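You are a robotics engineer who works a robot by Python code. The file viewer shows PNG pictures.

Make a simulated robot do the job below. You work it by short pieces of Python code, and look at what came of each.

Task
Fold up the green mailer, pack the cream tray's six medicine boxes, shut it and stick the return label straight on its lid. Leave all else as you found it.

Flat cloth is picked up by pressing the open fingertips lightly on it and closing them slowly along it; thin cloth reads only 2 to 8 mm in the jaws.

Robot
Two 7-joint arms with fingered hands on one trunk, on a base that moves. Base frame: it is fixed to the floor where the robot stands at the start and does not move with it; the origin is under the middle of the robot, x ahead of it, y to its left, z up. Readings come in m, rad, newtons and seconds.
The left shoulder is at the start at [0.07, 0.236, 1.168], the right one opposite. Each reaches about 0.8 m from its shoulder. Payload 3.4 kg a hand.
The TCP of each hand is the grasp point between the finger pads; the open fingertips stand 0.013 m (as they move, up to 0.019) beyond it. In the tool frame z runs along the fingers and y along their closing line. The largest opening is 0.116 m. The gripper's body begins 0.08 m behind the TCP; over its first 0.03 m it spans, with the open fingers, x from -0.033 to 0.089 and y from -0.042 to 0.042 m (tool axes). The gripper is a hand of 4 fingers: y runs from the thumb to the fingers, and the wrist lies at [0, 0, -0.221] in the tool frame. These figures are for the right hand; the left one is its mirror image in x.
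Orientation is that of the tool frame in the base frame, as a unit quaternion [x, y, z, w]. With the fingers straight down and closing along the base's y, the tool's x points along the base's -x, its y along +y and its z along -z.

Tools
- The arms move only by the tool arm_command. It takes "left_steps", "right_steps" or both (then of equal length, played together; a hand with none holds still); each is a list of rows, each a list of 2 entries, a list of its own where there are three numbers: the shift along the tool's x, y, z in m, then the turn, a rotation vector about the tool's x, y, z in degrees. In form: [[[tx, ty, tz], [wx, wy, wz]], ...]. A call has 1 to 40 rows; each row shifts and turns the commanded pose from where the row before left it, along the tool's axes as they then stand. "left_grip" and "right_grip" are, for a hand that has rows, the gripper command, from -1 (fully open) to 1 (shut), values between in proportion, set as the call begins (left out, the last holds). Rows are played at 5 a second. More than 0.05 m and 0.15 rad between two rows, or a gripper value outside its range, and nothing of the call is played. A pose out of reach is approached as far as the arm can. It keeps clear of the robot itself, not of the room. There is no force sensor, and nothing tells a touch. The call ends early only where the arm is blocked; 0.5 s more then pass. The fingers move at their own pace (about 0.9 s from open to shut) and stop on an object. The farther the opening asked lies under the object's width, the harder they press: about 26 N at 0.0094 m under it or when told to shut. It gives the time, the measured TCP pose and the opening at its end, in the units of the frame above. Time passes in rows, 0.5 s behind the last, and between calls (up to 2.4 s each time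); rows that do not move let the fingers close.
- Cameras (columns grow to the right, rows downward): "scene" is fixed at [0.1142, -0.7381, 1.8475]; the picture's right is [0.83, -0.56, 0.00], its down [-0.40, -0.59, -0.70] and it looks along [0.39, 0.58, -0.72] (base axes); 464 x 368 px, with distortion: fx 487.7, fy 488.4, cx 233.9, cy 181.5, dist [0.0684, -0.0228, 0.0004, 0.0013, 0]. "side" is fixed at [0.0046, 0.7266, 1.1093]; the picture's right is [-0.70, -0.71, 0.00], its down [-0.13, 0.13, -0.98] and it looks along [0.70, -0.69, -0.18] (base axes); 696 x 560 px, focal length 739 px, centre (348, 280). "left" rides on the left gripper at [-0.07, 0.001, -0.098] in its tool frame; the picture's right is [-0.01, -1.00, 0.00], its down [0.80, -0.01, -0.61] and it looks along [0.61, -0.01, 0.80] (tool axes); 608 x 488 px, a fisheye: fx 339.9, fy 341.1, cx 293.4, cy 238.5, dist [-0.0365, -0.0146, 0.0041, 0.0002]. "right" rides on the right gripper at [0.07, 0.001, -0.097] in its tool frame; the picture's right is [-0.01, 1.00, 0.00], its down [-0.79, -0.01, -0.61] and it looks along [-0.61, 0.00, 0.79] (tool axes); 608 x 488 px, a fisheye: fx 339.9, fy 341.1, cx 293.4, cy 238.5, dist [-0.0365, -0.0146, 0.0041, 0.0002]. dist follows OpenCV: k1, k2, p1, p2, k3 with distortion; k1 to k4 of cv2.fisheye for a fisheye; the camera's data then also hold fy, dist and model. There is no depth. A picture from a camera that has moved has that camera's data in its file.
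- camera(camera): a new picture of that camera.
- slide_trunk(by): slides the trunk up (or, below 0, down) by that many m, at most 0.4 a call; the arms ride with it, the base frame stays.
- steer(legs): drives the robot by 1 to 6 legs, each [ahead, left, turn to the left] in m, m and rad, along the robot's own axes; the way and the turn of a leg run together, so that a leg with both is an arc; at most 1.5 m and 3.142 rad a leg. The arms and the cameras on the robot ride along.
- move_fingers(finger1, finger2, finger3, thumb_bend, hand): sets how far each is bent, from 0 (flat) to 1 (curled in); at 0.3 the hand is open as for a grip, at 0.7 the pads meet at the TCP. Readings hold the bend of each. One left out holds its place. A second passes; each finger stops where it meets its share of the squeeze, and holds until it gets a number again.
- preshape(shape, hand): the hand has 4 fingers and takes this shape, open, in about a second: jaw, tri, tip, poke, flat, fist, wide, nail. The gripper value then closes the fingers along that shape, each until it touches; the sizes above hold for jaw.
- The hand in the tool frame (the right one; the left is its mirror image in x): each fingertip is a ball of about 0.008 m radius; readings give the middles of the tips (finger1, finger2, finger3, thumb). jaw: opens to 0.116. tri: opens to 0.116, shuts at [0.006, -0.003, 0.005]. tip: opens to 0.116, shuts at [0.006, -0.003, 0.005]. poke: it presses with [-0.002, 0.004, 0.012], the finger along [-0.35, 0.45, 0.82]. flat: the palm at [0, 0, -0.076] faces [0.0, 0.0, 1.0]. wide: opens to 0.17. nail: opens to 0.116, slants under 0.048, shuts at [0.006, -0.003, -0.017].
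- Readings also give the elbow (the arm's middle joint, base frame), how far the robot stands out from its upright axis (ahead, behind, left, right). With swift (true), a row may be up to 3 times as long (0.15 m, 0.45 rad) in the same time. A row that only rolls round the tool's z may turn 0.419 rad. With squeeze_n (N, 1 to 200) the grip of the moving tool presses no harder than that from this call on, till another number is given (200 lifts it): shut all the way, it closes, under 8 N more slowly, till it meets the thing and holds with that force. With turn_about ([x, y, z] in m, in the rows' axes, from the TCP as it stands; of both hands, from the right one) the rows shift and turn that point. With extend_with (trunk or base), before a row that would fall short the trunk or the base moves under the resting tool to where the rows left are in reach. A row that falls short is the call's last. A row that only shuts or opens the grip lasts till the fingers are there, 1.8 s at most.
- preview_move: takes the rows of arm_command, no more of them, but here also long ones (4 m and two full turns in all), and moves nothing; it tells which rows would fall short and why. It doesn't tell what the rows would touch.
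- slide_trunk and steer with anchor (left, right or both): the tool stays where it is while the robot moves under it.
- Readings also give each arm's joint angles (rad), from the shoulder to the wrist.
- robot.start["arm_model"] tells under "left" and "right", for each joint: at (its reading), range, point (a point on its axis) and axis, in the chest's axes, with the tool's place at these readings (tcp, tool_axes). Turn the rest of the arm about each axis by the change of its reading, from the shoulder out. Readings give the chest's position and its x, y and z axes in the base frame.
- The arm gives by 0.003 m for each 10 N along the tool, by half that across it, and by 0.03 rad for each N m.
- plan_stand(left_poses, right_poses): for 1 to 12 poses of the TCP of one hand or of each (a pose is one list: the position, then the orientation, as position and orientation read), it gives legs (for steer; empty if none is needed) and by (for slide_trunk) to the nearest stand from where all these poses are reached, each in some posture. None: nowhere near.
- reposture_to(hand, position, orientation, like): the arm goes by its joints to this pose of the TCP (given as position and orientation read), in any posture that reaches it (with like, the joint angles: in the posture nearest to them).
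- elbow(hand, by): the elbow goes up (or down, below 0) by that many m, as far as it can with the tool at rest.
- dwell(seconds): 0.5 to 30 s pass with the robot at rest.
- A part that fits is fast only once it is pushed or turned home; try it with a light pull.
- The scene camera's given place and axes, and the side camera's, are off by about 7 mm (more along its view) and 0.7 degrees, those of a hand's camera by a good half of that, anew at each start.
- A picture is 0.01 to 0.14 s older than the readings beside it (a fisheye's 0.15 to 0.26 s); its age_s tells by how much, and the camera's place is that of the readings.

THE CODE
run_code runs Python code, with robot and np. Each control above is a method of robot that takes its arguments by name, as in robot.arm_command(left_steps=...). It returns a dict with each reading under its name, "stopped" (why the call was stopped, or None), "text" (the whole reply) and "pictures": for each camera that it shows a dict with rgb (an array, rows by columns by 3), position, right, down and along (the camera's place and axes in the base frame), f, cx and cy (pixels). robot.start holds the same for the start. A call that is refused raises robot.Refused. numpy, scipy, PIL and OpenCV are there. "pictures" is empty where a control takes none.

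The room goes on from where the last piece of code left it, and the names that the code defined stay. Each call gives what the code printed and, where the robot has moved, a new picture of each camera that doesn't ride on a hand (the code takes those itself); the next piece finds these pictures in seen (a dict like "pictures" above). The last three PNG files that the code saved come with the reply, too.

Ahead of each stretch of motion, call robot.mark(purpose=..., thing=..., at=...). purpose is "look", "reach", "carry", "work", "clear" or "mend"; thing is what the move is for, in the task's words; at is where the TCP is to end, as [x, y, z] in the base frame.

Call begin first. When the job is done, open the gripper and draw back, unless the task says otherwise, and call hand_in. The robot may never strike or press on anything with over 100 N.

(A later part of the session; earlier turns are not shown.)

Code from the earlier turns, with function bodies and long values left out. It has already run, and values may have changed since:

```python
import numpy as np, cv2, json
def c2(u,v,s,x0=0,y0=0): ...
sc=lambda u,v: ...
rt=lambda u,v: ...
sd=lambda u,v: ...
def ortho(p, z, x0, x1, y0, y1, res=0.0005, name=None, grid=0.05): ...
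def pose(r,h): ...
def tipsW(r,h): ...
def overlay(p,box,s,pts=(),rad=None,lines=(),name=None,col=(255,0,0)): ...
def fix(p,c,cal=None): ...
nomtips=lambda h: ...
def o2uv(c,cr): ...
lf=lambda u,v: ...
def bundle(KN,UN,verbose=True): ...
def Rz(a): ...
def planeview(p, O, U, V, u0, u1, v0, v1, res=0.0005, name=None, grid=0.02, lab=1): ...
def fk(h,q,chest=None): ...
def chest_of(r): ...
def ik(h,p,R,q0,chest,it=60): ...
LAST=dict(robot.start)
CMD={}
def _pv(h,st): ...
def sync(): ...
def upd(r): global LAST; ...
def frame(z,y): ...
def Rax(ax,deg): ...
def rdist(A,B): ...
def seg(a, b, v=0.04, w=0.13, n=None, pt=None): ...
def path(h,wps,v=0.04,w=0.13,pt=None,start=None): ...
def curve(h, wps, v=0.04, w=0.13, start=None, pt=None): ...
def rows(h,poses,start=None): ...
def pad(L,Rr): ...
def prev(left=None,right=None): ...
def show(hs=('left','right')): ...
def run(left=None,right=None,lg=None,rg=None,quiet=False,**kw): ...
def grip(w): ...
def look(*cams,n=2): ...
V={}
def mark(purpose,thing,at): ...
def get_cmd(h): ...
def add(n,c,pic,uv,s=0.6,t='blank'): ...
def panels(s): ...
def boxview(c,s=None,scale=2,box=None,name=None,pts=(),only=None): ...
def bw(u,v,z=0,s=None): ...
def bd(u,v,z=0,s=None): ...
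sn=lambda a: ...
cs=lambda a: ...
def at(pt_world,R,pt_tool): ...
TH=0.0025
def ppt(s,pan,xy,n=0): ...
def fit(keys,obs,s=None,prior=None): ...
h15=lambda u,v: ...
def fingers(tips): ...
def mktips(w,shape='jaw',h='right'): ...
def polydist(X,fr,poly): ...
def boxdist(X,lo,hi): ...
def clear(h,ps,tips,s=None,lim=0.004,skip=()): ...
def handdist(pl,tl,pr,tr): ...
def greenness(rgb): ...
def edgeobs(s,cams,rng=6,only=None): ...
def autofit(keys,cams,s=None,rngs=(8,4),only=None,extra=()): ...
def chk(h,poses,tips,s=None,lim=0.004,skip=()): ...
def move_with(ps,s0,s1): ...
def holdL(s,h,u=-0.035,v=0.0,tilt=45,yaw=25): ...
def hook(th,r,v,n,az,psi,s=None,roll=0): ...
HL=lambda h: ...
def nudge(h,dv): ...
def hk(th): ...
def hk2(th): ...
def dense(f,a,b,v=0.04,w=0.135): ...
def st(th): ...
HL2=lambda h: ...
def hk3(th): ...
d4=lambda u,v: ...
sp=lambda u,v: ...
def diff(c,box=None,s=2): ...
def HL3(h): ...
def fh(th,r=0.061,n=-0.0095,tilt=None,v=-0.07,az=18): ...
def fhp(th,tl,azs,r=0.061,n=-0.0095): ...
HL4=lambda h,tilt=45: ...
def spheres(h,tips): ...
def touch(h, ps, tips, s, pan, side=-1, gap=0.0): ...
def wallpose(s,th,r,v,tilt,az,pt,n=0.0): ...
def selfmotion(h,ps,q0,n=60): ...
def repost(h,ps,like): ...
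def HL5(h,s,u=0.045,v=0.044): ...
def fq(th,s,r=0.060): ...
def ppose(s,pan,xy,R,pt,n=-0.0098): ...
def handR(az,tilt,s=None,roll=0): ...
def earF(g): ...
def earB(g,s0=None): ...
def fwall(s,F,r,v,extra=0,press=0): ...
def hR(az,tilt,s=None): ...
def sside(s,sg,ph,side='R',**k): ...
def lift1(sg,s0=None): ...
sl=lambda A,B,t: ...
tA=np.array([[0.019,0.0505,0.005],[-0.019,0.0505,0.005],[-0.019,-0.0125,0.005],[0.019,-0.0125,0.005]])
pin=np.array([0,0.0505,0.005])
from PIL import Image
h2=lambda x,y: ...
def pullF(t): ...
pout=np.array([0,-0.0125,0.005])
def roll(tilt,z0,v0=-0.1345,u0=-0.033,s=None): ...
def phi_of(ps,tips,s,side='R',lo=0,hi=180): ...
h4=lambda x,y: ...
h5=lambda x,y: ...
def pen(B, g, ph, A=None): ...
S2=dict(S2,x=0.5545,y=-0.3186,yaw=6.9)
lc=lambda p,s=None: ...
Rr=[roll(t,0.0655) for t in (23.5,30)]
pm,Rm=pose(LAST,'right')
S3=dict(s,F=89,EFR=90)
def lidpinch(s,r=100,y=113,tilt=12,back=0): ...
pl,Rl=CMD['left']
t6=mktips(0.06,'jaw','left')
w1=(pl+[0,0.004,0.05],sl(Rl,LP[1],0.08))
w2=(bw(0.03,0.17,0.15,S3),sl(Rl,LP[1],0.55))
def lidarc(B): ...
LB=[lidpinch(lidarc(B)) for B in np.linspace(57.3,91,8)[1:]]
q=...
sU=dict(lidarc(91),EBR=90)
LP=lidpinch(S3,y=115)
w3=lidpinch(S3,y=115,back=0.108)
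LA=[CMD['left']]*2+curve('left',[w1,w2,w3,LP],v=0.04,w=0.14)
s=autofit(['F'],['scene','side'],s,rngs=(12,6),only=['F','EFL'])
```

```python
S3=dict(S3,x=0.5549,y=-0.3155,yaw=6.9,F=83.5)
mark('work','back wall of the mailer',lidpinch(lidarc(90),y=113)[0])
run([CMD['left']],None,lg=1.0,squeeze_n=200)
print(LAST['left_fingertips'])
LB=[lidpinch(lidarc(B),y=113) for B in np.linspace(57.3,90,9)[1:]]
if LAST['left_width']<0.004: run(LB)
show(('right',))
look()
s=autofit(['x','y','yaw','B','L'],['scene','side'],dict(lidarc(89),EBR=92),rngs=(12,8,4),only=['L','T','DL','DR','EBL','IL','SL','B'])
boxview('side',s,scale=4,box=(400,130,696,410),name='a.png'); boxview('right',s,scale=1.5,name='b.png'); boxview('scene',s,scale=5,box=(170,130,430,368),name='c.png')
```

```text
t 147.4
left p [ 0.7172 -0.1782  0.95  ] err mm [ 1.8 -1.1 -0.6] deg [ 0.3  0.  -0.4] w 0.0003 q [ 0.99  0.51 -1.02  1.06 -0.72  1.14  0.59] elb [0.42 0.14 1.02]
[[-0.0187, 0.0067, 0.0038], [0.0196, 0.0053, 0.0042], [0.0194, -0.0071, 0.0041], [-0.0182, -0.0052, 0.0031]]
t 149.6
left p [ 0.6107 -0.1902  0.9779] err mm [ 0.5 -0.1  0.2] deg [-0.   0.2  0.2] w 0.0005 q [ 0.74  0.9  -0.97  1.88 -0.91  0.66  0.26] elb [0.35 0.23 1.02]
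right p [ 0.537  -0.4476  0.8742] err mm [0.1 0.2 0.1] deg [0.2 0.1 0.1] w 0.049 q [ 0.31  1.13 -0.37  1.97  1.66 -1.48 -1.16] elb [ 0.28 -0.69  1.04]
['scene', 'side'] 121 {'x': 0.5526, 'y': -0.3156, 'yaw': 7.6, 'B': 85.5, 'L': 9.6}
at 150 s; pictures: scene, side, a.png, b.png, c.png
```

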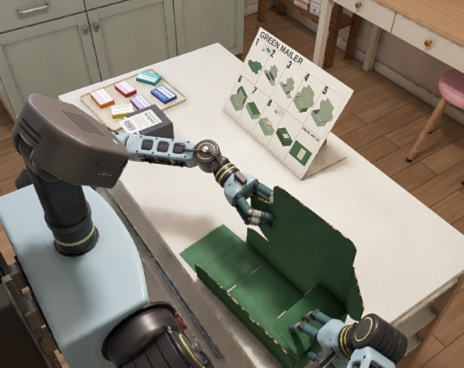

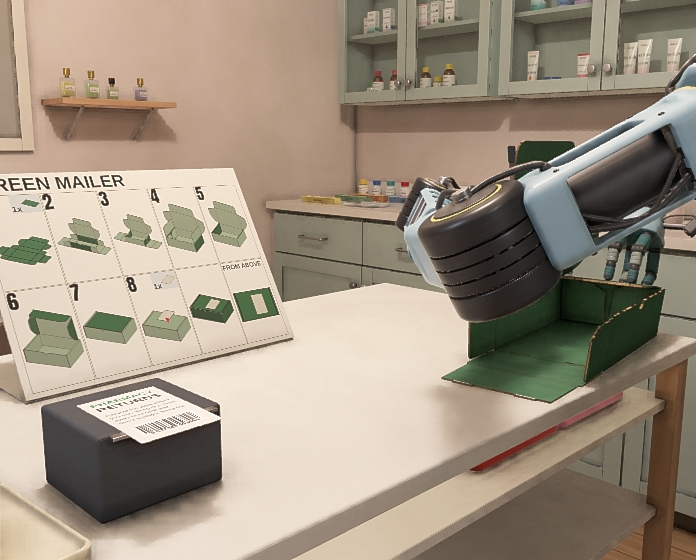

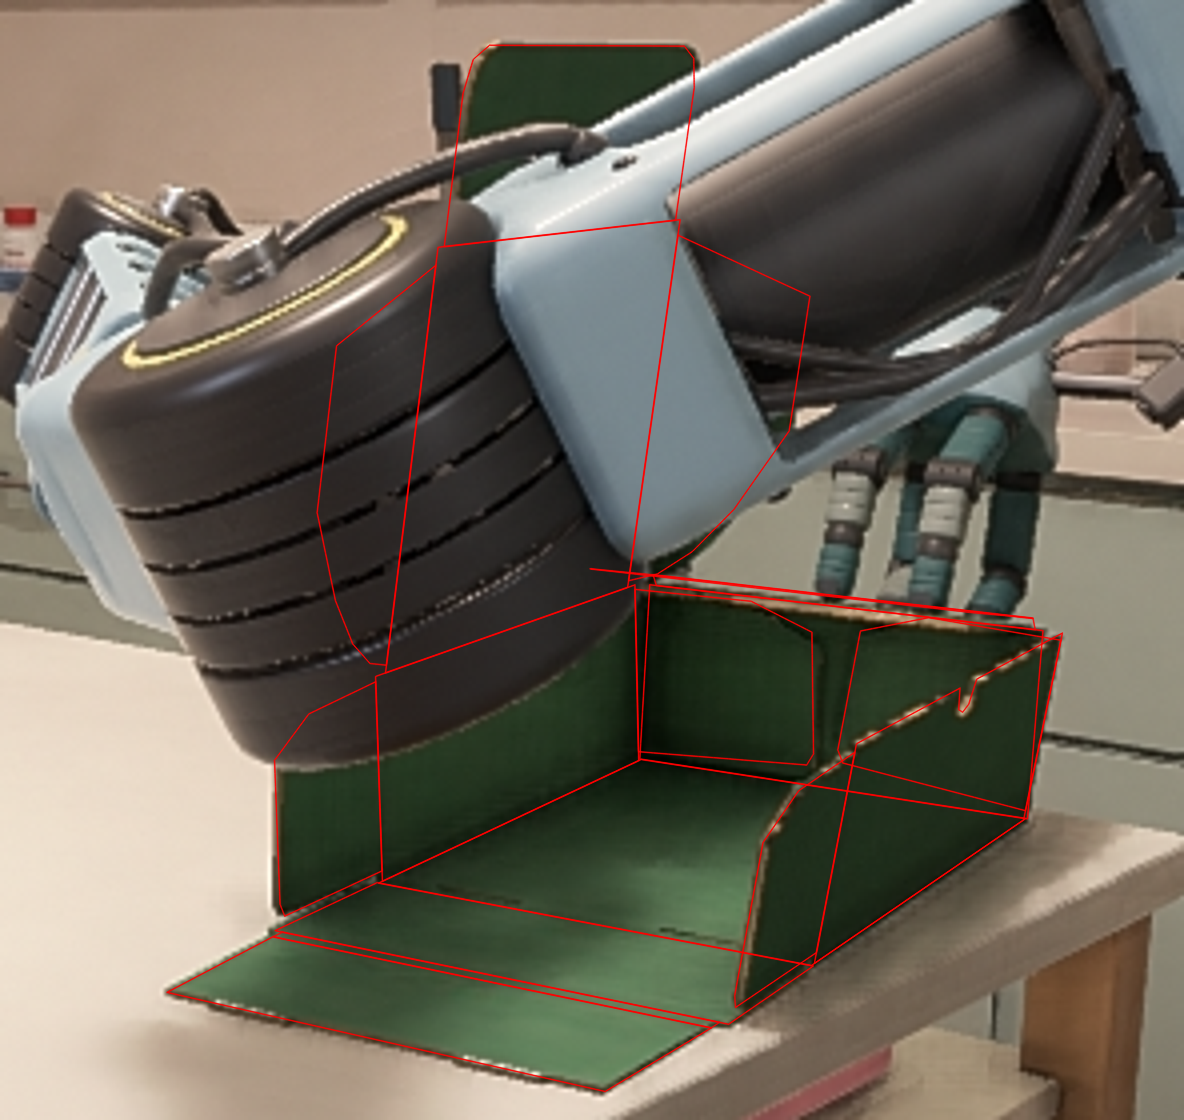

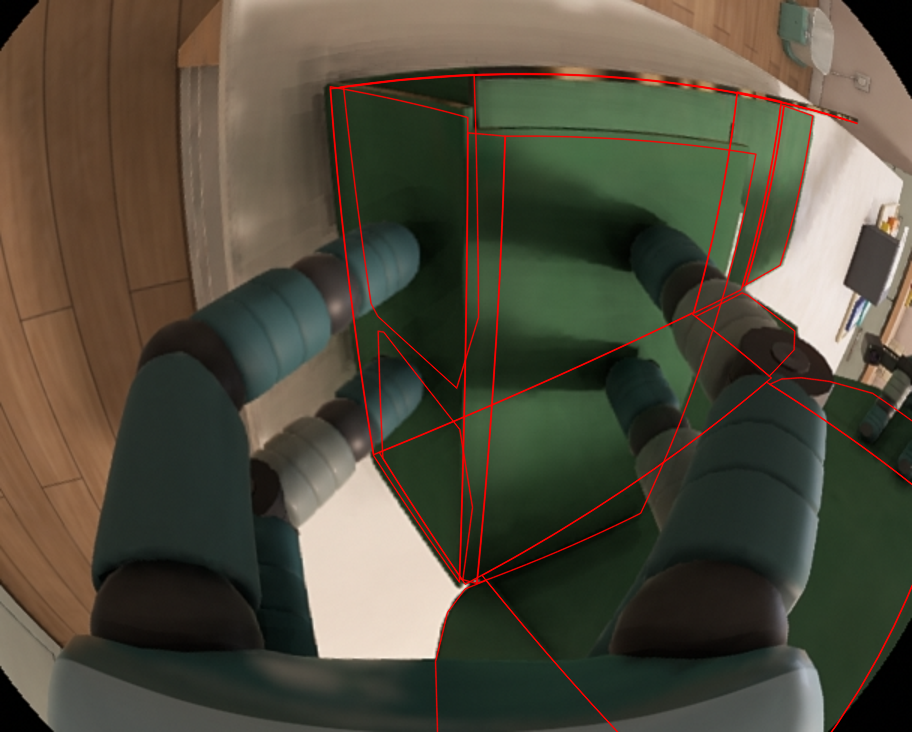

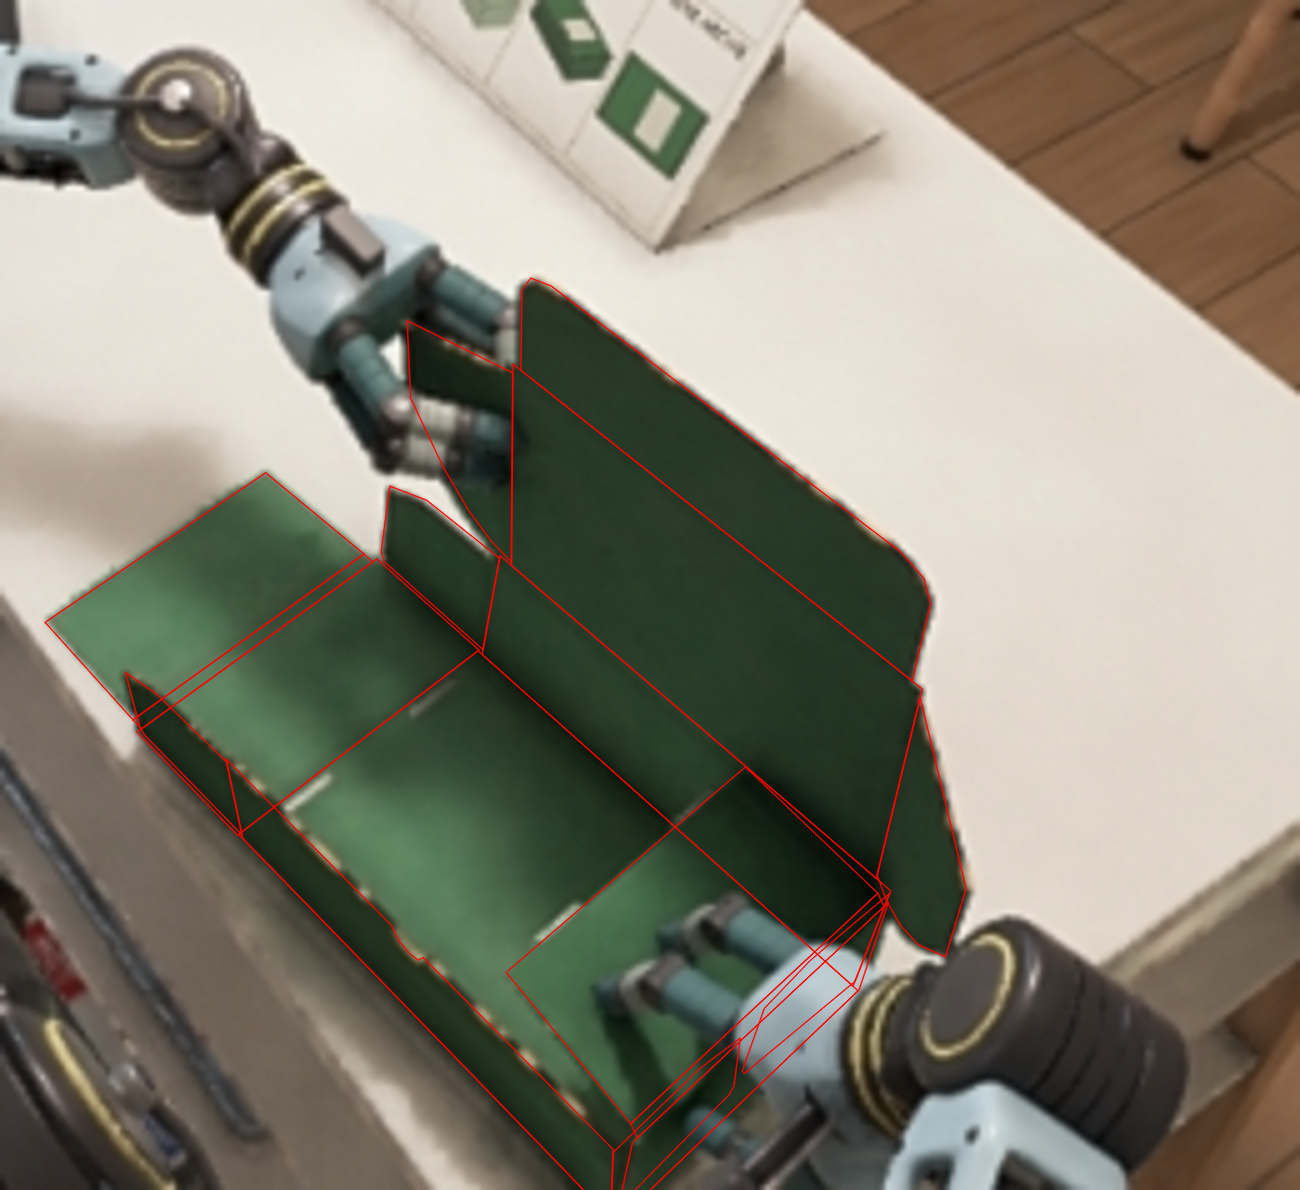

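```python
S4=dict(s); S2=dict(S4); BX=dict(S4)
pl,Rl=CMD['left']; hb=bw(0.0813,0,TH/2,S4); Q=Rax(bd(0,-1,0,S4),2.0)
LP2=(hb+Q@(pl-hb),Q@Rl); print(LP2[0]-pl)
Rr=[roll(t,0.0655,u0=-0.030) for t in np.linspace(30,0,7)[1:]]
R2=[roll(0,z,u0=-0.030) for z in (0.055,0.044,0.034)]
if prev([LP2],Rr+R2):
    mark('work','right side wall of the mailer',R2[-1][0]); run(seg(CMD['left'],LP2,n=2),Rr)
    e=np.linalg.norm(pose(LAST,'right')[0]-CMD['right'][0])
    if e<0.004: run(None,R2)
print(LAST['right_fingertips'])
look()
s=autofit(['x','y','yaw','B','L'],['scene','side'],sside(dict(S4,B=87.5),90,142),rngs=(8,4),only=['L','T','DL','DR','EBL','IL','SL','B'])
boxview('side',s,scale=4,box=(400,130,696,410),name='a.png'); boxview('right',s,scale=1.5,name='b.png'); boxview('scene',s,scale=5,box=(170,130,430,368),name='c.png')
```

```text
[-0.0062 -0.0008 -0.0004]
every row is in reach
t 151.4
left p [ 0.604  -0.1913  0.9776] err mm [-0.1 -0.4  0.3] deg [0.  0.1 0.1] w 0.0005 q [ 0.73  0.91 -0.96  1.91 -0.92  0.64  0.24] elb [0.35 0.23 1.02]
right p [ 0.5387 -0.4394  0.8707] err mm [-0.3  1.1  2.2] deg [ 0.  -0.1 -0. ] w 0.0473 q [ 0.66  0.96 -0.74  2.12  1.18 -1.82 -0.81] elb [ 0.33 -0.66  1.03]
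t 152.7
right p [ 0.5393 -0.439   0.8391] err mm [0.3 1.5 2.1] deg [ 0.  -0.1 -0. ] w 0.0489 q [ 0.61  0.96 -0.78  2.09  1.11 -1.75 -0.83] elb [ 0.32 -0.65  1.02]
[[0.0187, 0.0509, 0.0067], [-0.019, 0.0513, 0.0039], [-0.0192, -0.013, 0.0045], [0.0195, -0.0137, 0.0056]]
['scene', 'side'] 114 {'x': 0.5511, 'y': -0.3152, 'yaw': 7.4, 'B': 86.4, 'L': 10.6}
at 153 s; pictures: scene, side, a.png, b.png, c.png
```

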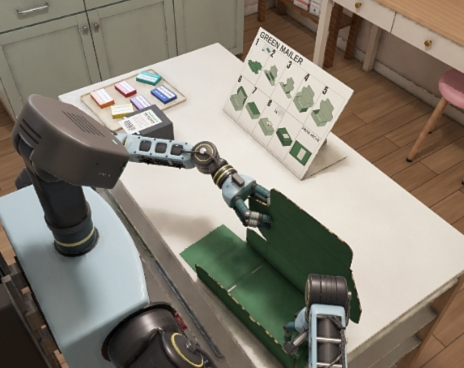

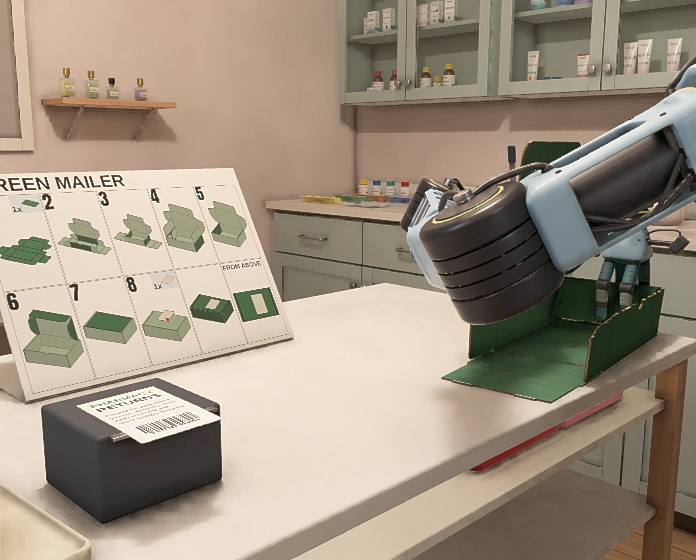

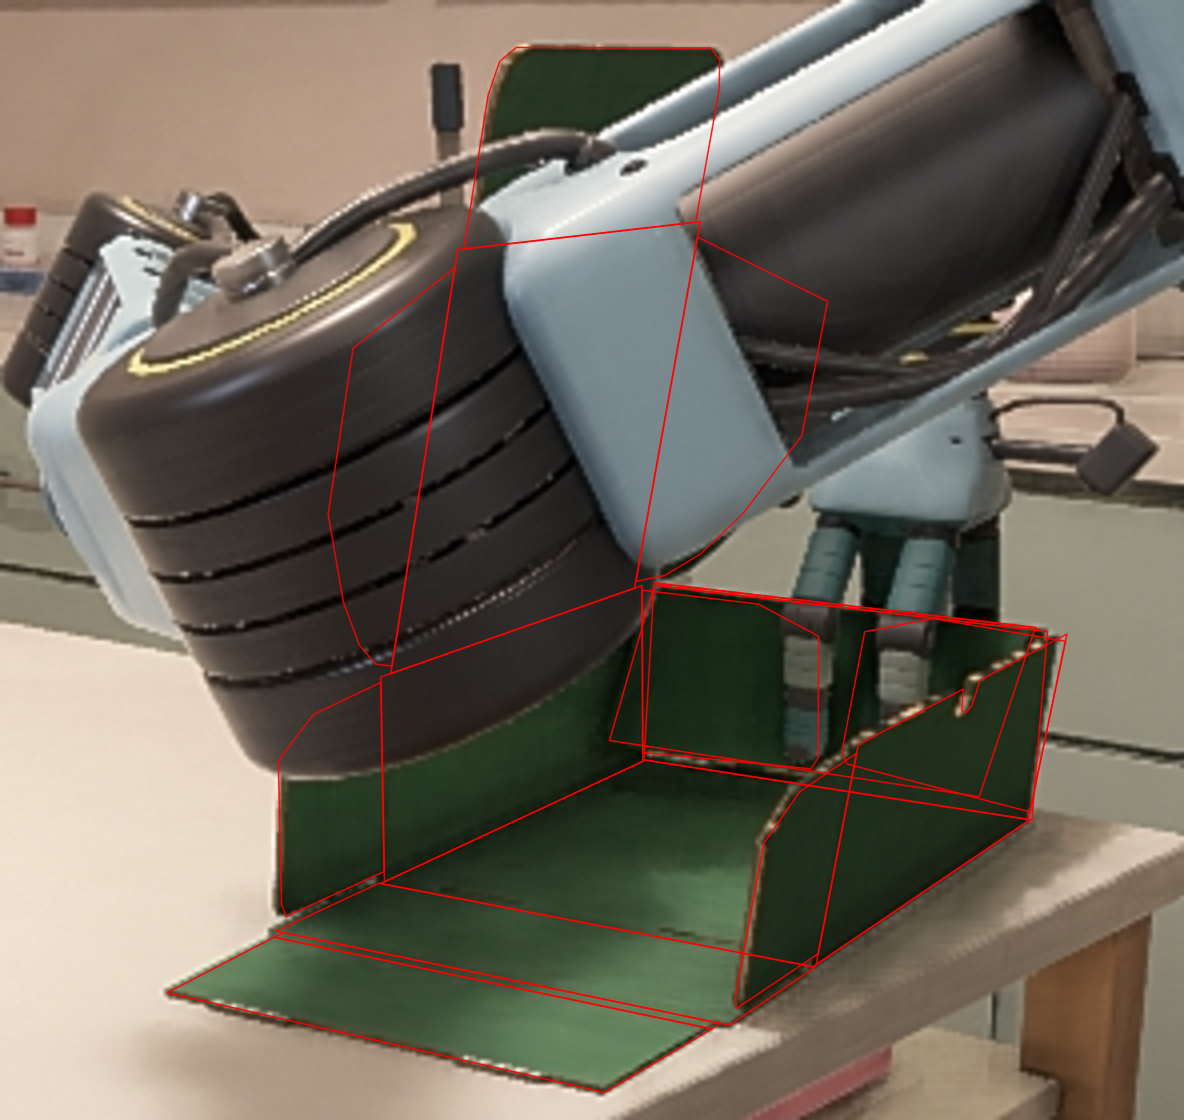

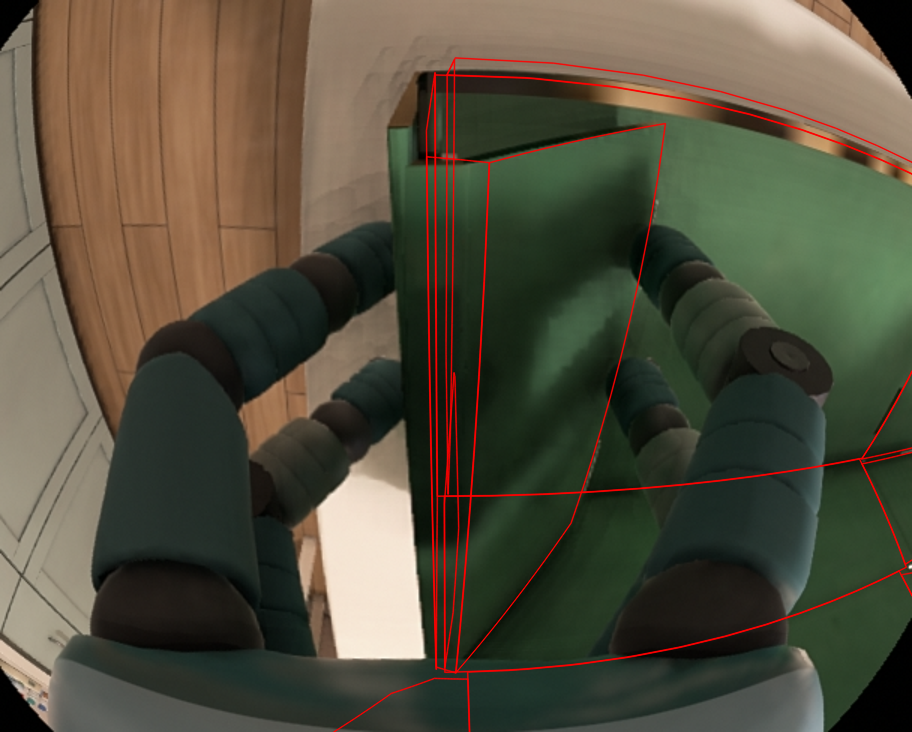

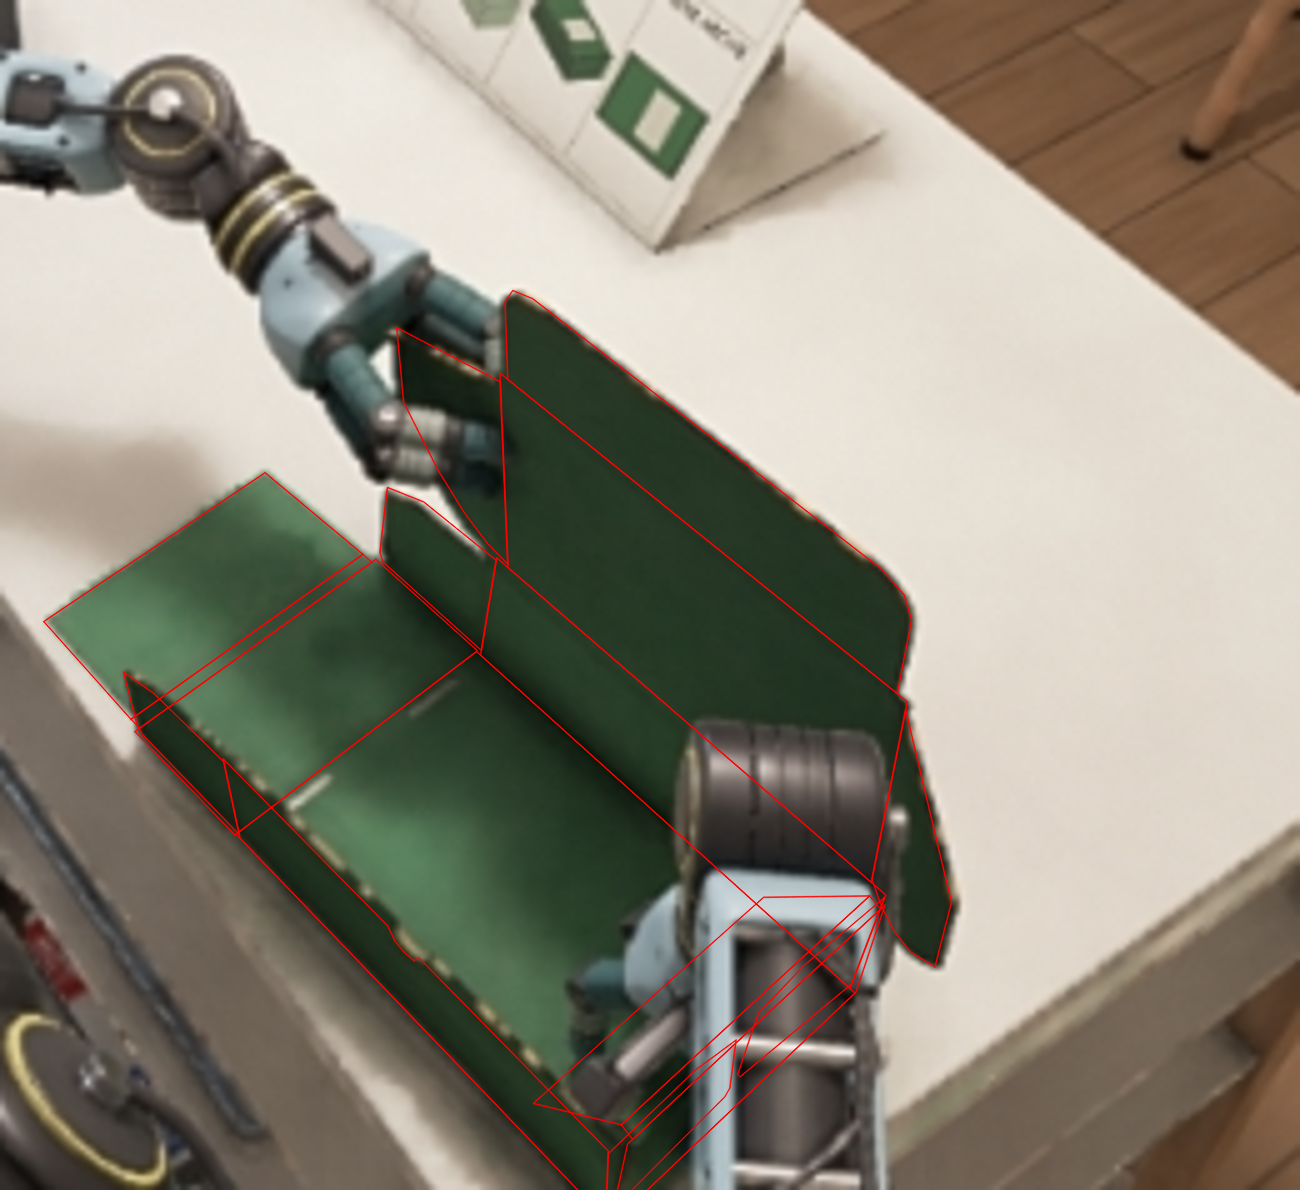

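```python
mark('work','right side wall of the mailer',CMD['right'][0])
r=upd(robot.move_fingers(hand='right',finger1=0.72,finger2=0.72,finger3=0.72,thumb_bend=0.72))
print(r['text'])
look()
boxview('side',sside(s,90,180),scale=4,box=(400,230,696,410),name='a.png'); boxview('right',sside(s,90,180),scale=1.5,name='b.png',only=['F'])
```

```text
t: 153.7
left_position: [0.605, -0.1881, 0.9787]
left_orientation: [0.55, -0.549, 0.507, 0.373]
left_width: 0.0006
left_shape: jaw
left_bend: [0.71, 0.71, 0.71, 0.73]
left_fingertips: [[-0.0187, 0.0067, 0.0038], [0.0196, 0.0053, 0.0042], [0.0188, -0.007, 0.0045], [-0.0178, -0.0058, 0.0028]]
left_joint angles: [0.73, 0.913, -0.958, 1.911, -0.92, 0.644, 0.237]
left_elbow: [0.344, 0.2337, 1.0197]
right_position: [0.5397, -0.4409, 0.8381]
right_orientation: [-0.069, 0.998, -0.002, 0.001]
right_width: 0.0288
right_shape: fingers
right_bend: [0.49, 0.56, 0.71, 0.7]
right_fingertips: [[0.0192, 0.0385, 0.0061], [-0.0193, 0.0287, 0.005], [-0.0191, -0.0075, 0.0045], [0.0189, -0.0061, 0.0048]]
right_joint angles: [0.609, 0.965, -0.78, 2.096, 1.105, -1.749, -0.827]
right_elbow: [0.325, -0.6544, 1.0213]
trunk travel left (down, up): [-0.655, 0.285]
robot x, y, heading: [0.1331, -0.2073, 0.003]
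stands out: [0.512, 0.263, 0.513, 0.525]
chest position: [0.142, -0.2068, 1.1495]
chest axes: [[1.0, 0.0001, -0.0022], [-0.0001, 1.0, 0.0001], [0.0022, -0.0001, 1.0]]
at 154 s; pictures: scene, side, a.png, b.png
```

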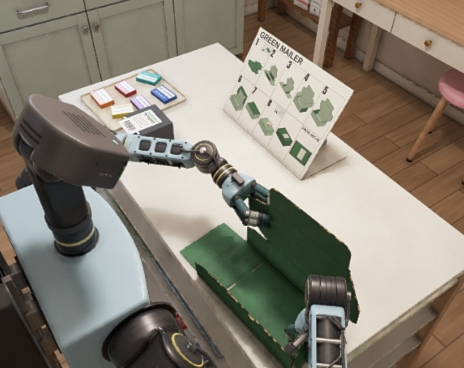

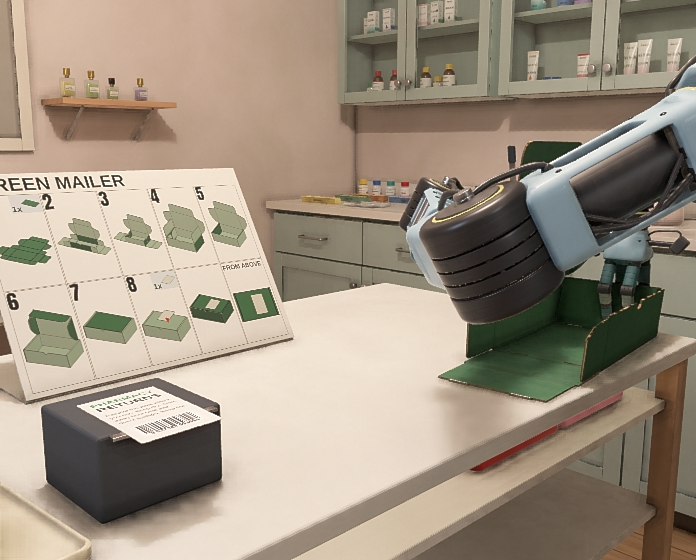

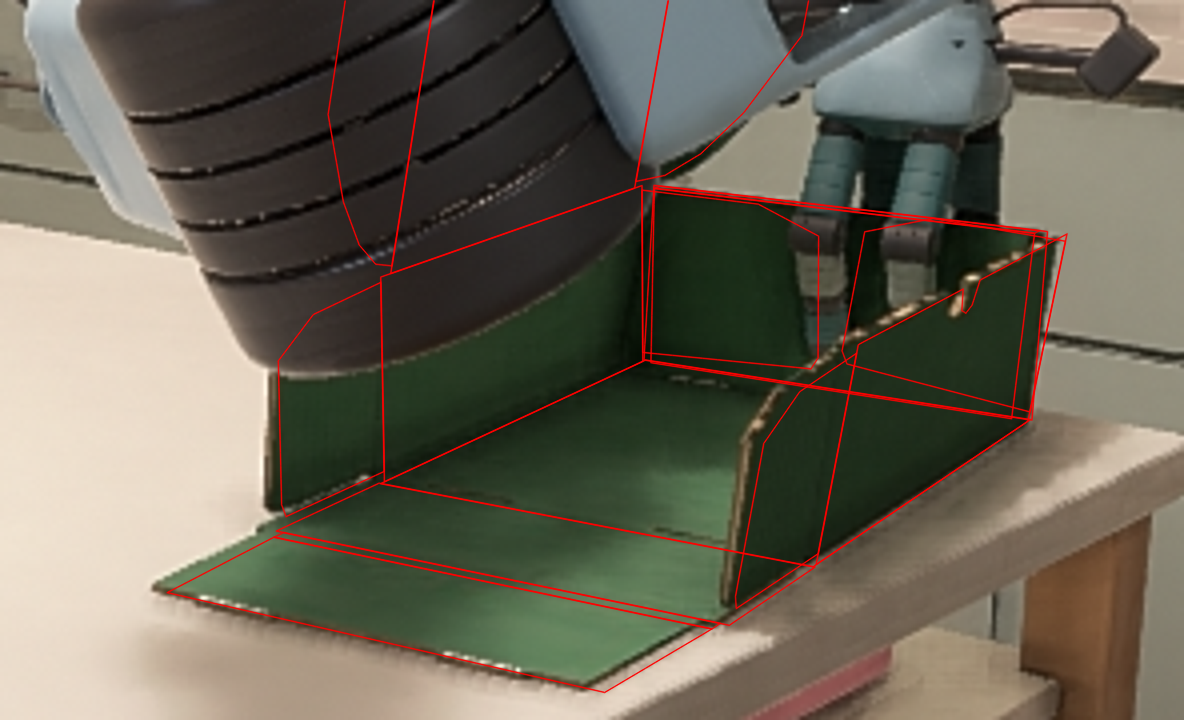

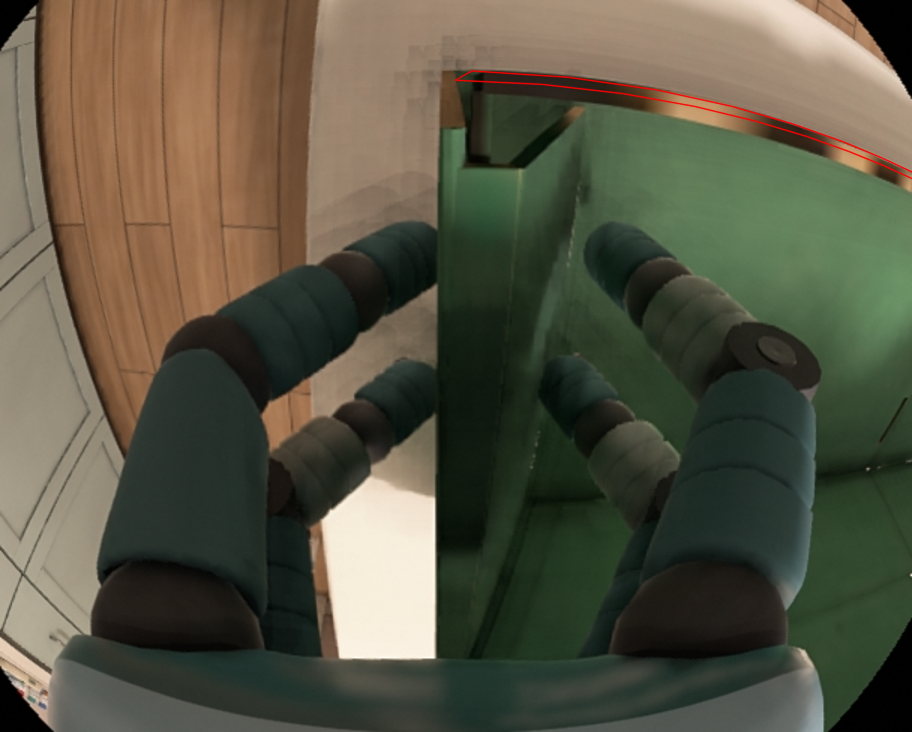

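```python
r=upd(robot.move_fingers(hand='right',finger1=0.72,finger2=0.72))
print([l for l in r['text'].split('\n') if not l.startswith(('left_','chest','stands','robot','trunk'))])
look()
boxview('side',sside(s,90,180),scale=4,box=(400,230,696,410),name='a.png'); boxview('right',sside(s,90,180),scale=1.5,name='b.png',only=['F'])
```

```text
['t: 154.6', 'right_position: [0.5391, -0.4392, 0.8389]', 'right_orientation: [-0.069, 0.998, -0.001, 0.001]', 'right_width: 0.0204', 'right_shape: fingers', 'right_bend: [0.56, 0.56, 0.7, 0.7]', 'right_fingertips: [[0.0189, 0.028, 0.0061], [-0.019, 0.027, 0.007], [-0.0193, -0.0089, 0.0037], [0.0183, -0.0075, 0.0057]]', 'right_joint angles: [0.609, 0.963, -0.778, 2.096, 1.107, -1.747, -0.827]', 'right_elbow: [0.3243, -0.6557, 1.0173]']
at 155 s; pictures: scene, side, a.png, b.png
```

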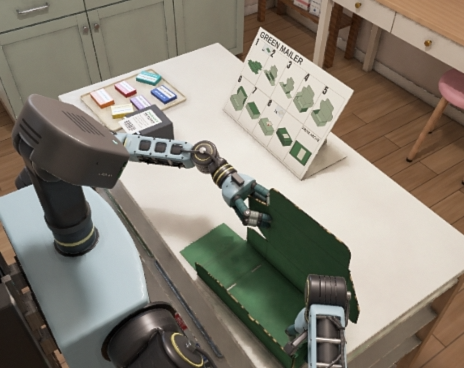

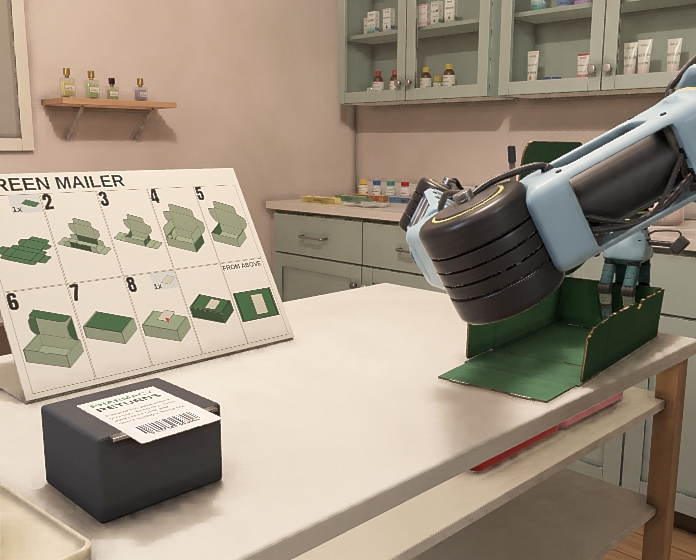

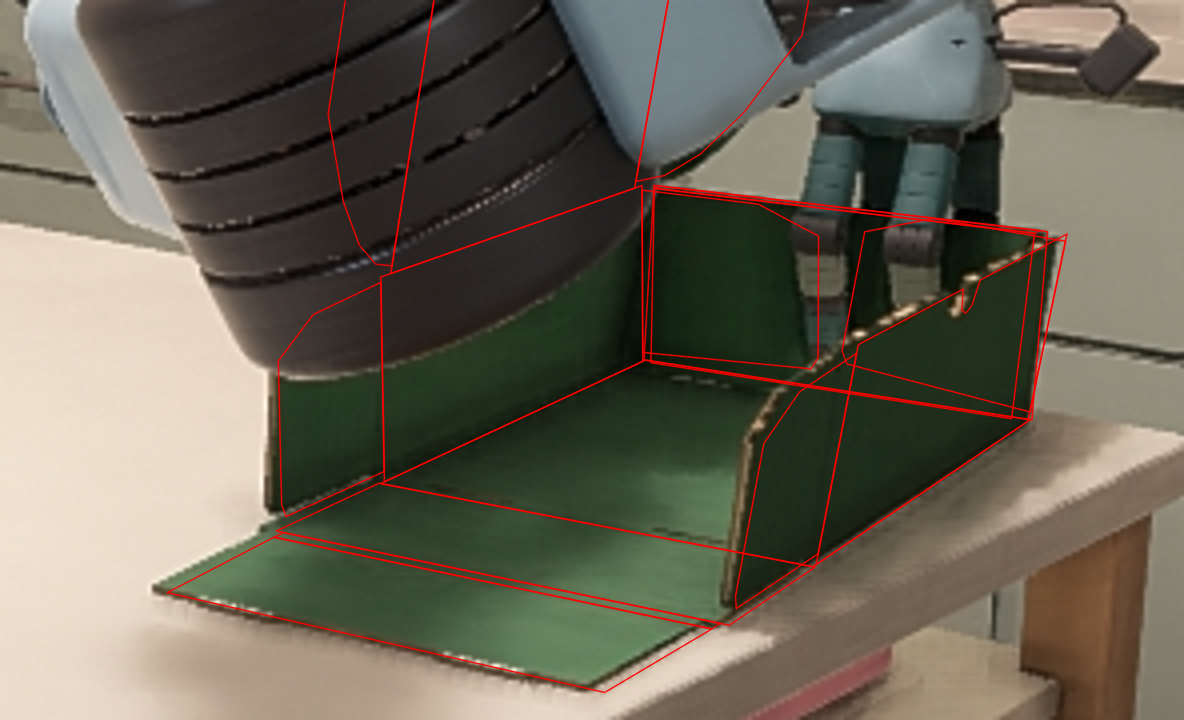

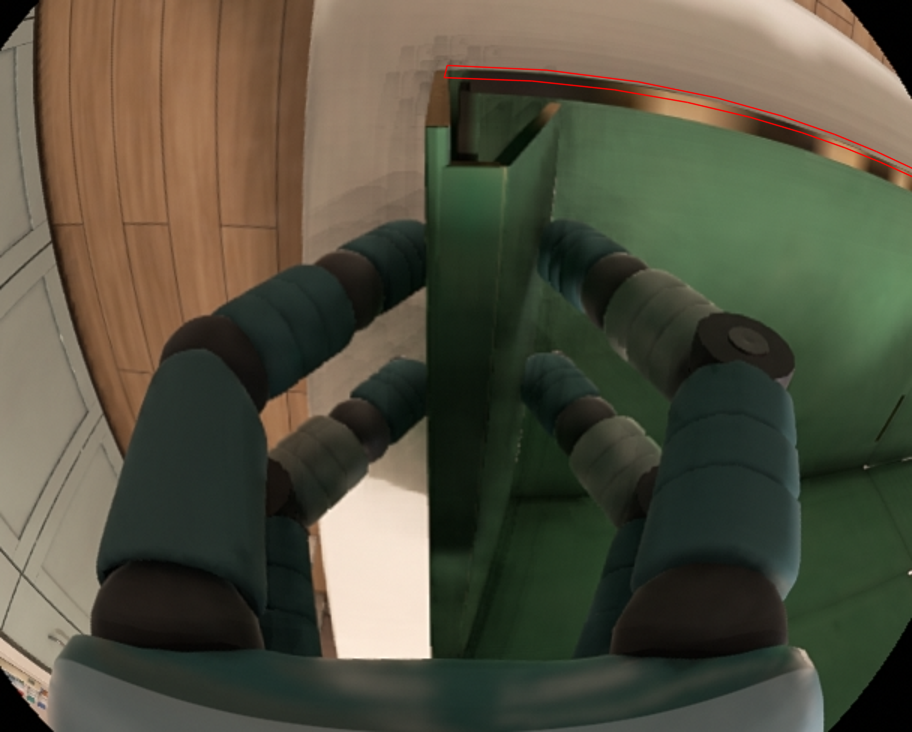

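```python
look('right','side',n=4)
def gam(im,g=0.55): return (255*(im.astype(float)/255)**g).clip(0,255).astype(np.uint8)
Image.fromarray(gam(V['right']['rgb'])[20:340,250:430]).resize((720,1280),Image.LANCZOS).save('b.png')
Image.fromarray(gam(V['side']['rgb'],0.5)[270:360,540:670]).resize((1300,900),Image.LANCZOS).save('a.png')
s5=autofit(['x','y','z','yaw','roll','B','L','F'],['scene','side'],dict(s,F=87),rngs=(8,4),only=['L','T','DL','DR','EBL','IL','SL','B','EFL','F'])
```

```text
['scene', 'side'] 176 {'x': 0.5504, 'y': -0.3117, 'z': 0.7996, 'yaw': 6.7, 'roll': 0.1, 'B': 85.3, 'L': 12.6, 'F': 86.6}
at 155 s; pictures: b.png, a.png
```

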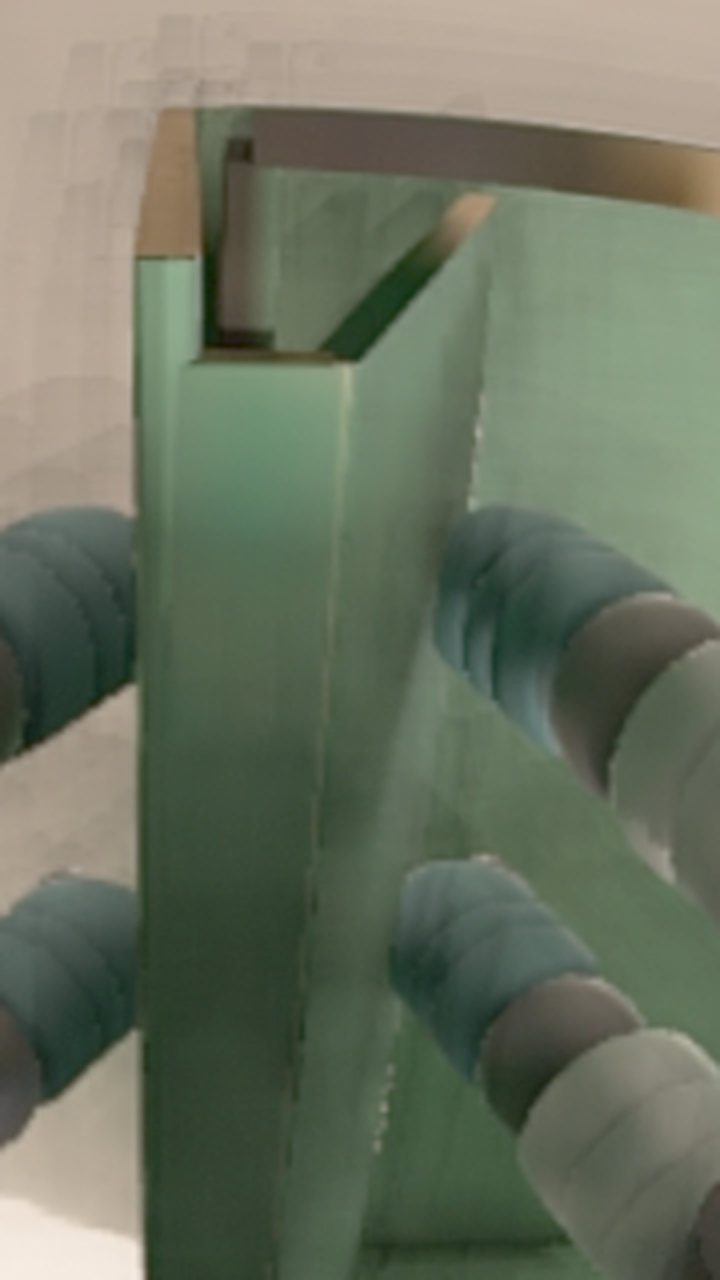

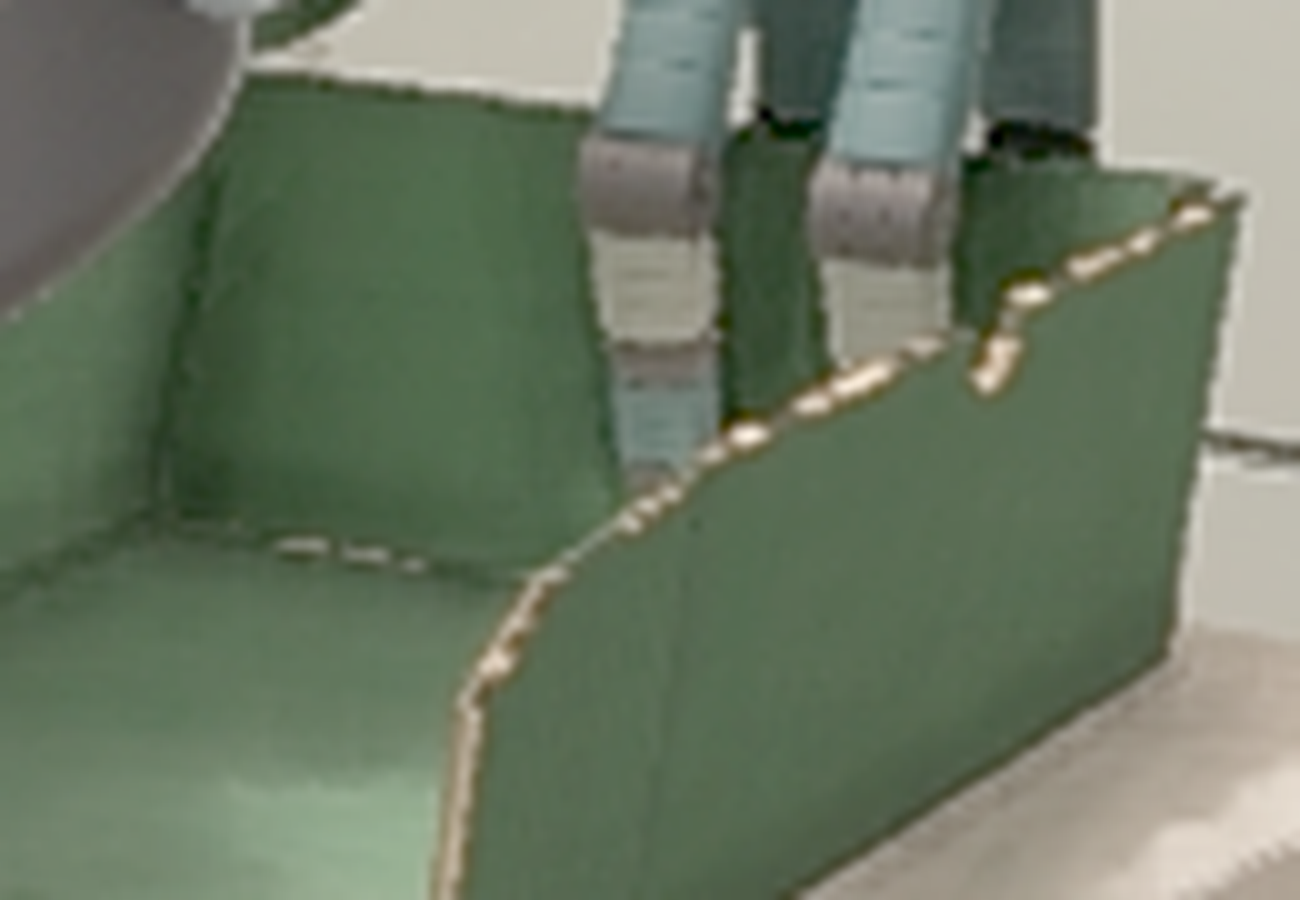

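```python
S5=dict(s5,roll=0,z=0.79925); BX=sside(S5,90,162); S2=dict(S5)
brief=lambda r,h='right':print([l for l in r['text'].split('\n') if not l.startswith(('left_' if h=='right' else 'right_','chest','stands','robot','trunk',h+'_joint',h+'_elbow',h+'_ori',h+'_shape'))])
mark('work','right side wall of the mailer',CMD['right'][0]-[0,0,0.018])
r=upd(robot.move_fingers(hand='right',finger1=0.48,finger2=0.48)); brief(r)
pr,Rr_=CMD['right']; po=pr+Rr_@[0,-0.008,0.005]; print('outer tip',lc(po))
Rn=Rax(bd(-1,0,0),8)@Rr_; print('y axis',Rn[:,1])
low=at(po+[0,0,-0.0125]+bd(0,-0.0012,0),Rn,[0,-0.008,0.005])
print('inner tip',lc(low[0]+low[1]@[0,0.04,0.005]),'shut',lc(low[0]+low[1]@[0,0.016,0.005]),'palm',lc(low[0]+low[1]@[0,-0.02,-0.076]))
```

```text
['t: 155.6', 'right_position: [0.5393, -0.439, 0.8387]', 'right_width: 0.0439', 'right_bend: [0.41, 0.41, 0.69, 0.7]', 'right_fingertips: [[0.0184, 0.0496, 0.0048], [-0.0187, 0.05, 0.0051], [-0.0196, -0.0104, 0.0053], [0.0193, -0.0086, 0.0059]]']
outer tip [ -26.3 -134.6   34. ]
y axis [-0.1312  0.9815 -0.1392]
inner tip [-27.  -88.2  14.8] shut [ -26.6 -112.    18.2] palm [ -26.1 -136.4  103.4]
at 156 s; pictures: scene, side
```

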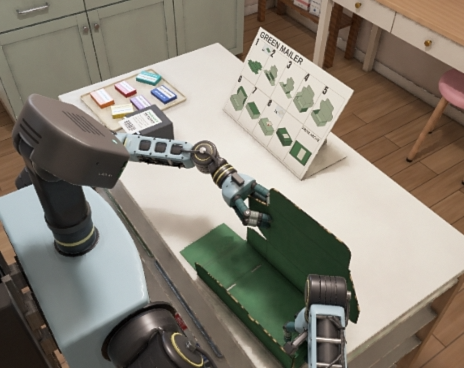

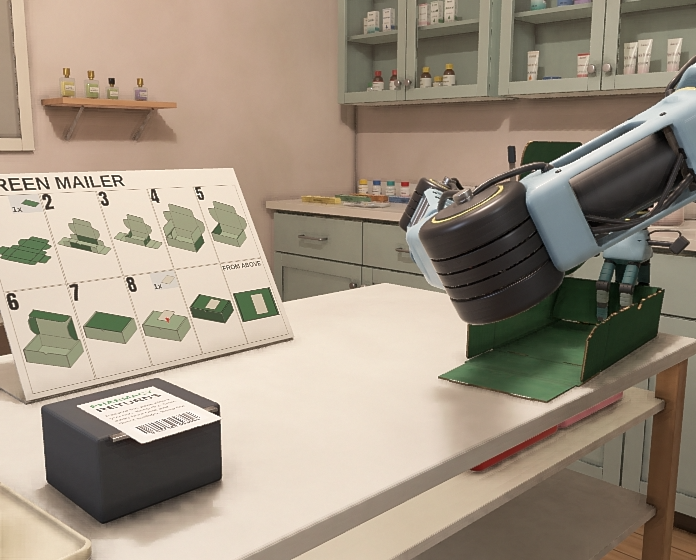

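```python
low=at(po+[0,0,-0.0125]+bd(0,-0.0005,0),Rn,[0,-0.008,0.005])
run(None,seg(CMD['right'],low,n=3)); print(LAST['right_fingertips'])
look('right'); Image.fromarray(gam(V['right']['rgb'])[20:340,230:480]).resize((750,960),Image.LANCZOS).save('c.png')
r=upd(robot.move_fingers(hand='right',finger1=0.74,finger2=0.74)); brief(r)
look()
Image.fromarray(gam(V['right']['rgb'])[20:340,230:480]).resize((750,960),Image.LANCZOS).save('b.png')
Image.fromarray(gam(V['side']['rgb'],0.5)[270:410,430:680]).resize((1250,700),Image.LANCZOS).save('a.png')
```

```text
t 156.7
right p [ 0.5392 -0.4387  0.8237] err mm [0.2 1.7 0.4] deg [ 0.1  0.2 -0. ] w 0.0428 q [ 0.65  0.89 -0.88  2.08  0.96 -1.84 -0.77] elb [ 0.34 -0.64  1.01]
[[0.0192, 0.049, 0.0047], [-0.0187, 0.05, 0.0051], [-0.0196, -0.0104, 0.0053], [0.0193, -0.0086, 0.0059]]
['t: 157.7', 'right_position: [0.5391, -0.4383, 0.8235]', 'right_width: 0.0271', 'right_bend: [0.53, 0.55, 0.67, 0.7]', 'right_fingertips: [[0.0191, 0.0318, 0.0059], [-0.0188, 0.0288, 0.0049], [-0.0203, -0.0105, 0.005], [0.0191, -0.0105, 0.0058]]']
at 158 s; pictures: scene, side, c.png, b.png, a.png
```

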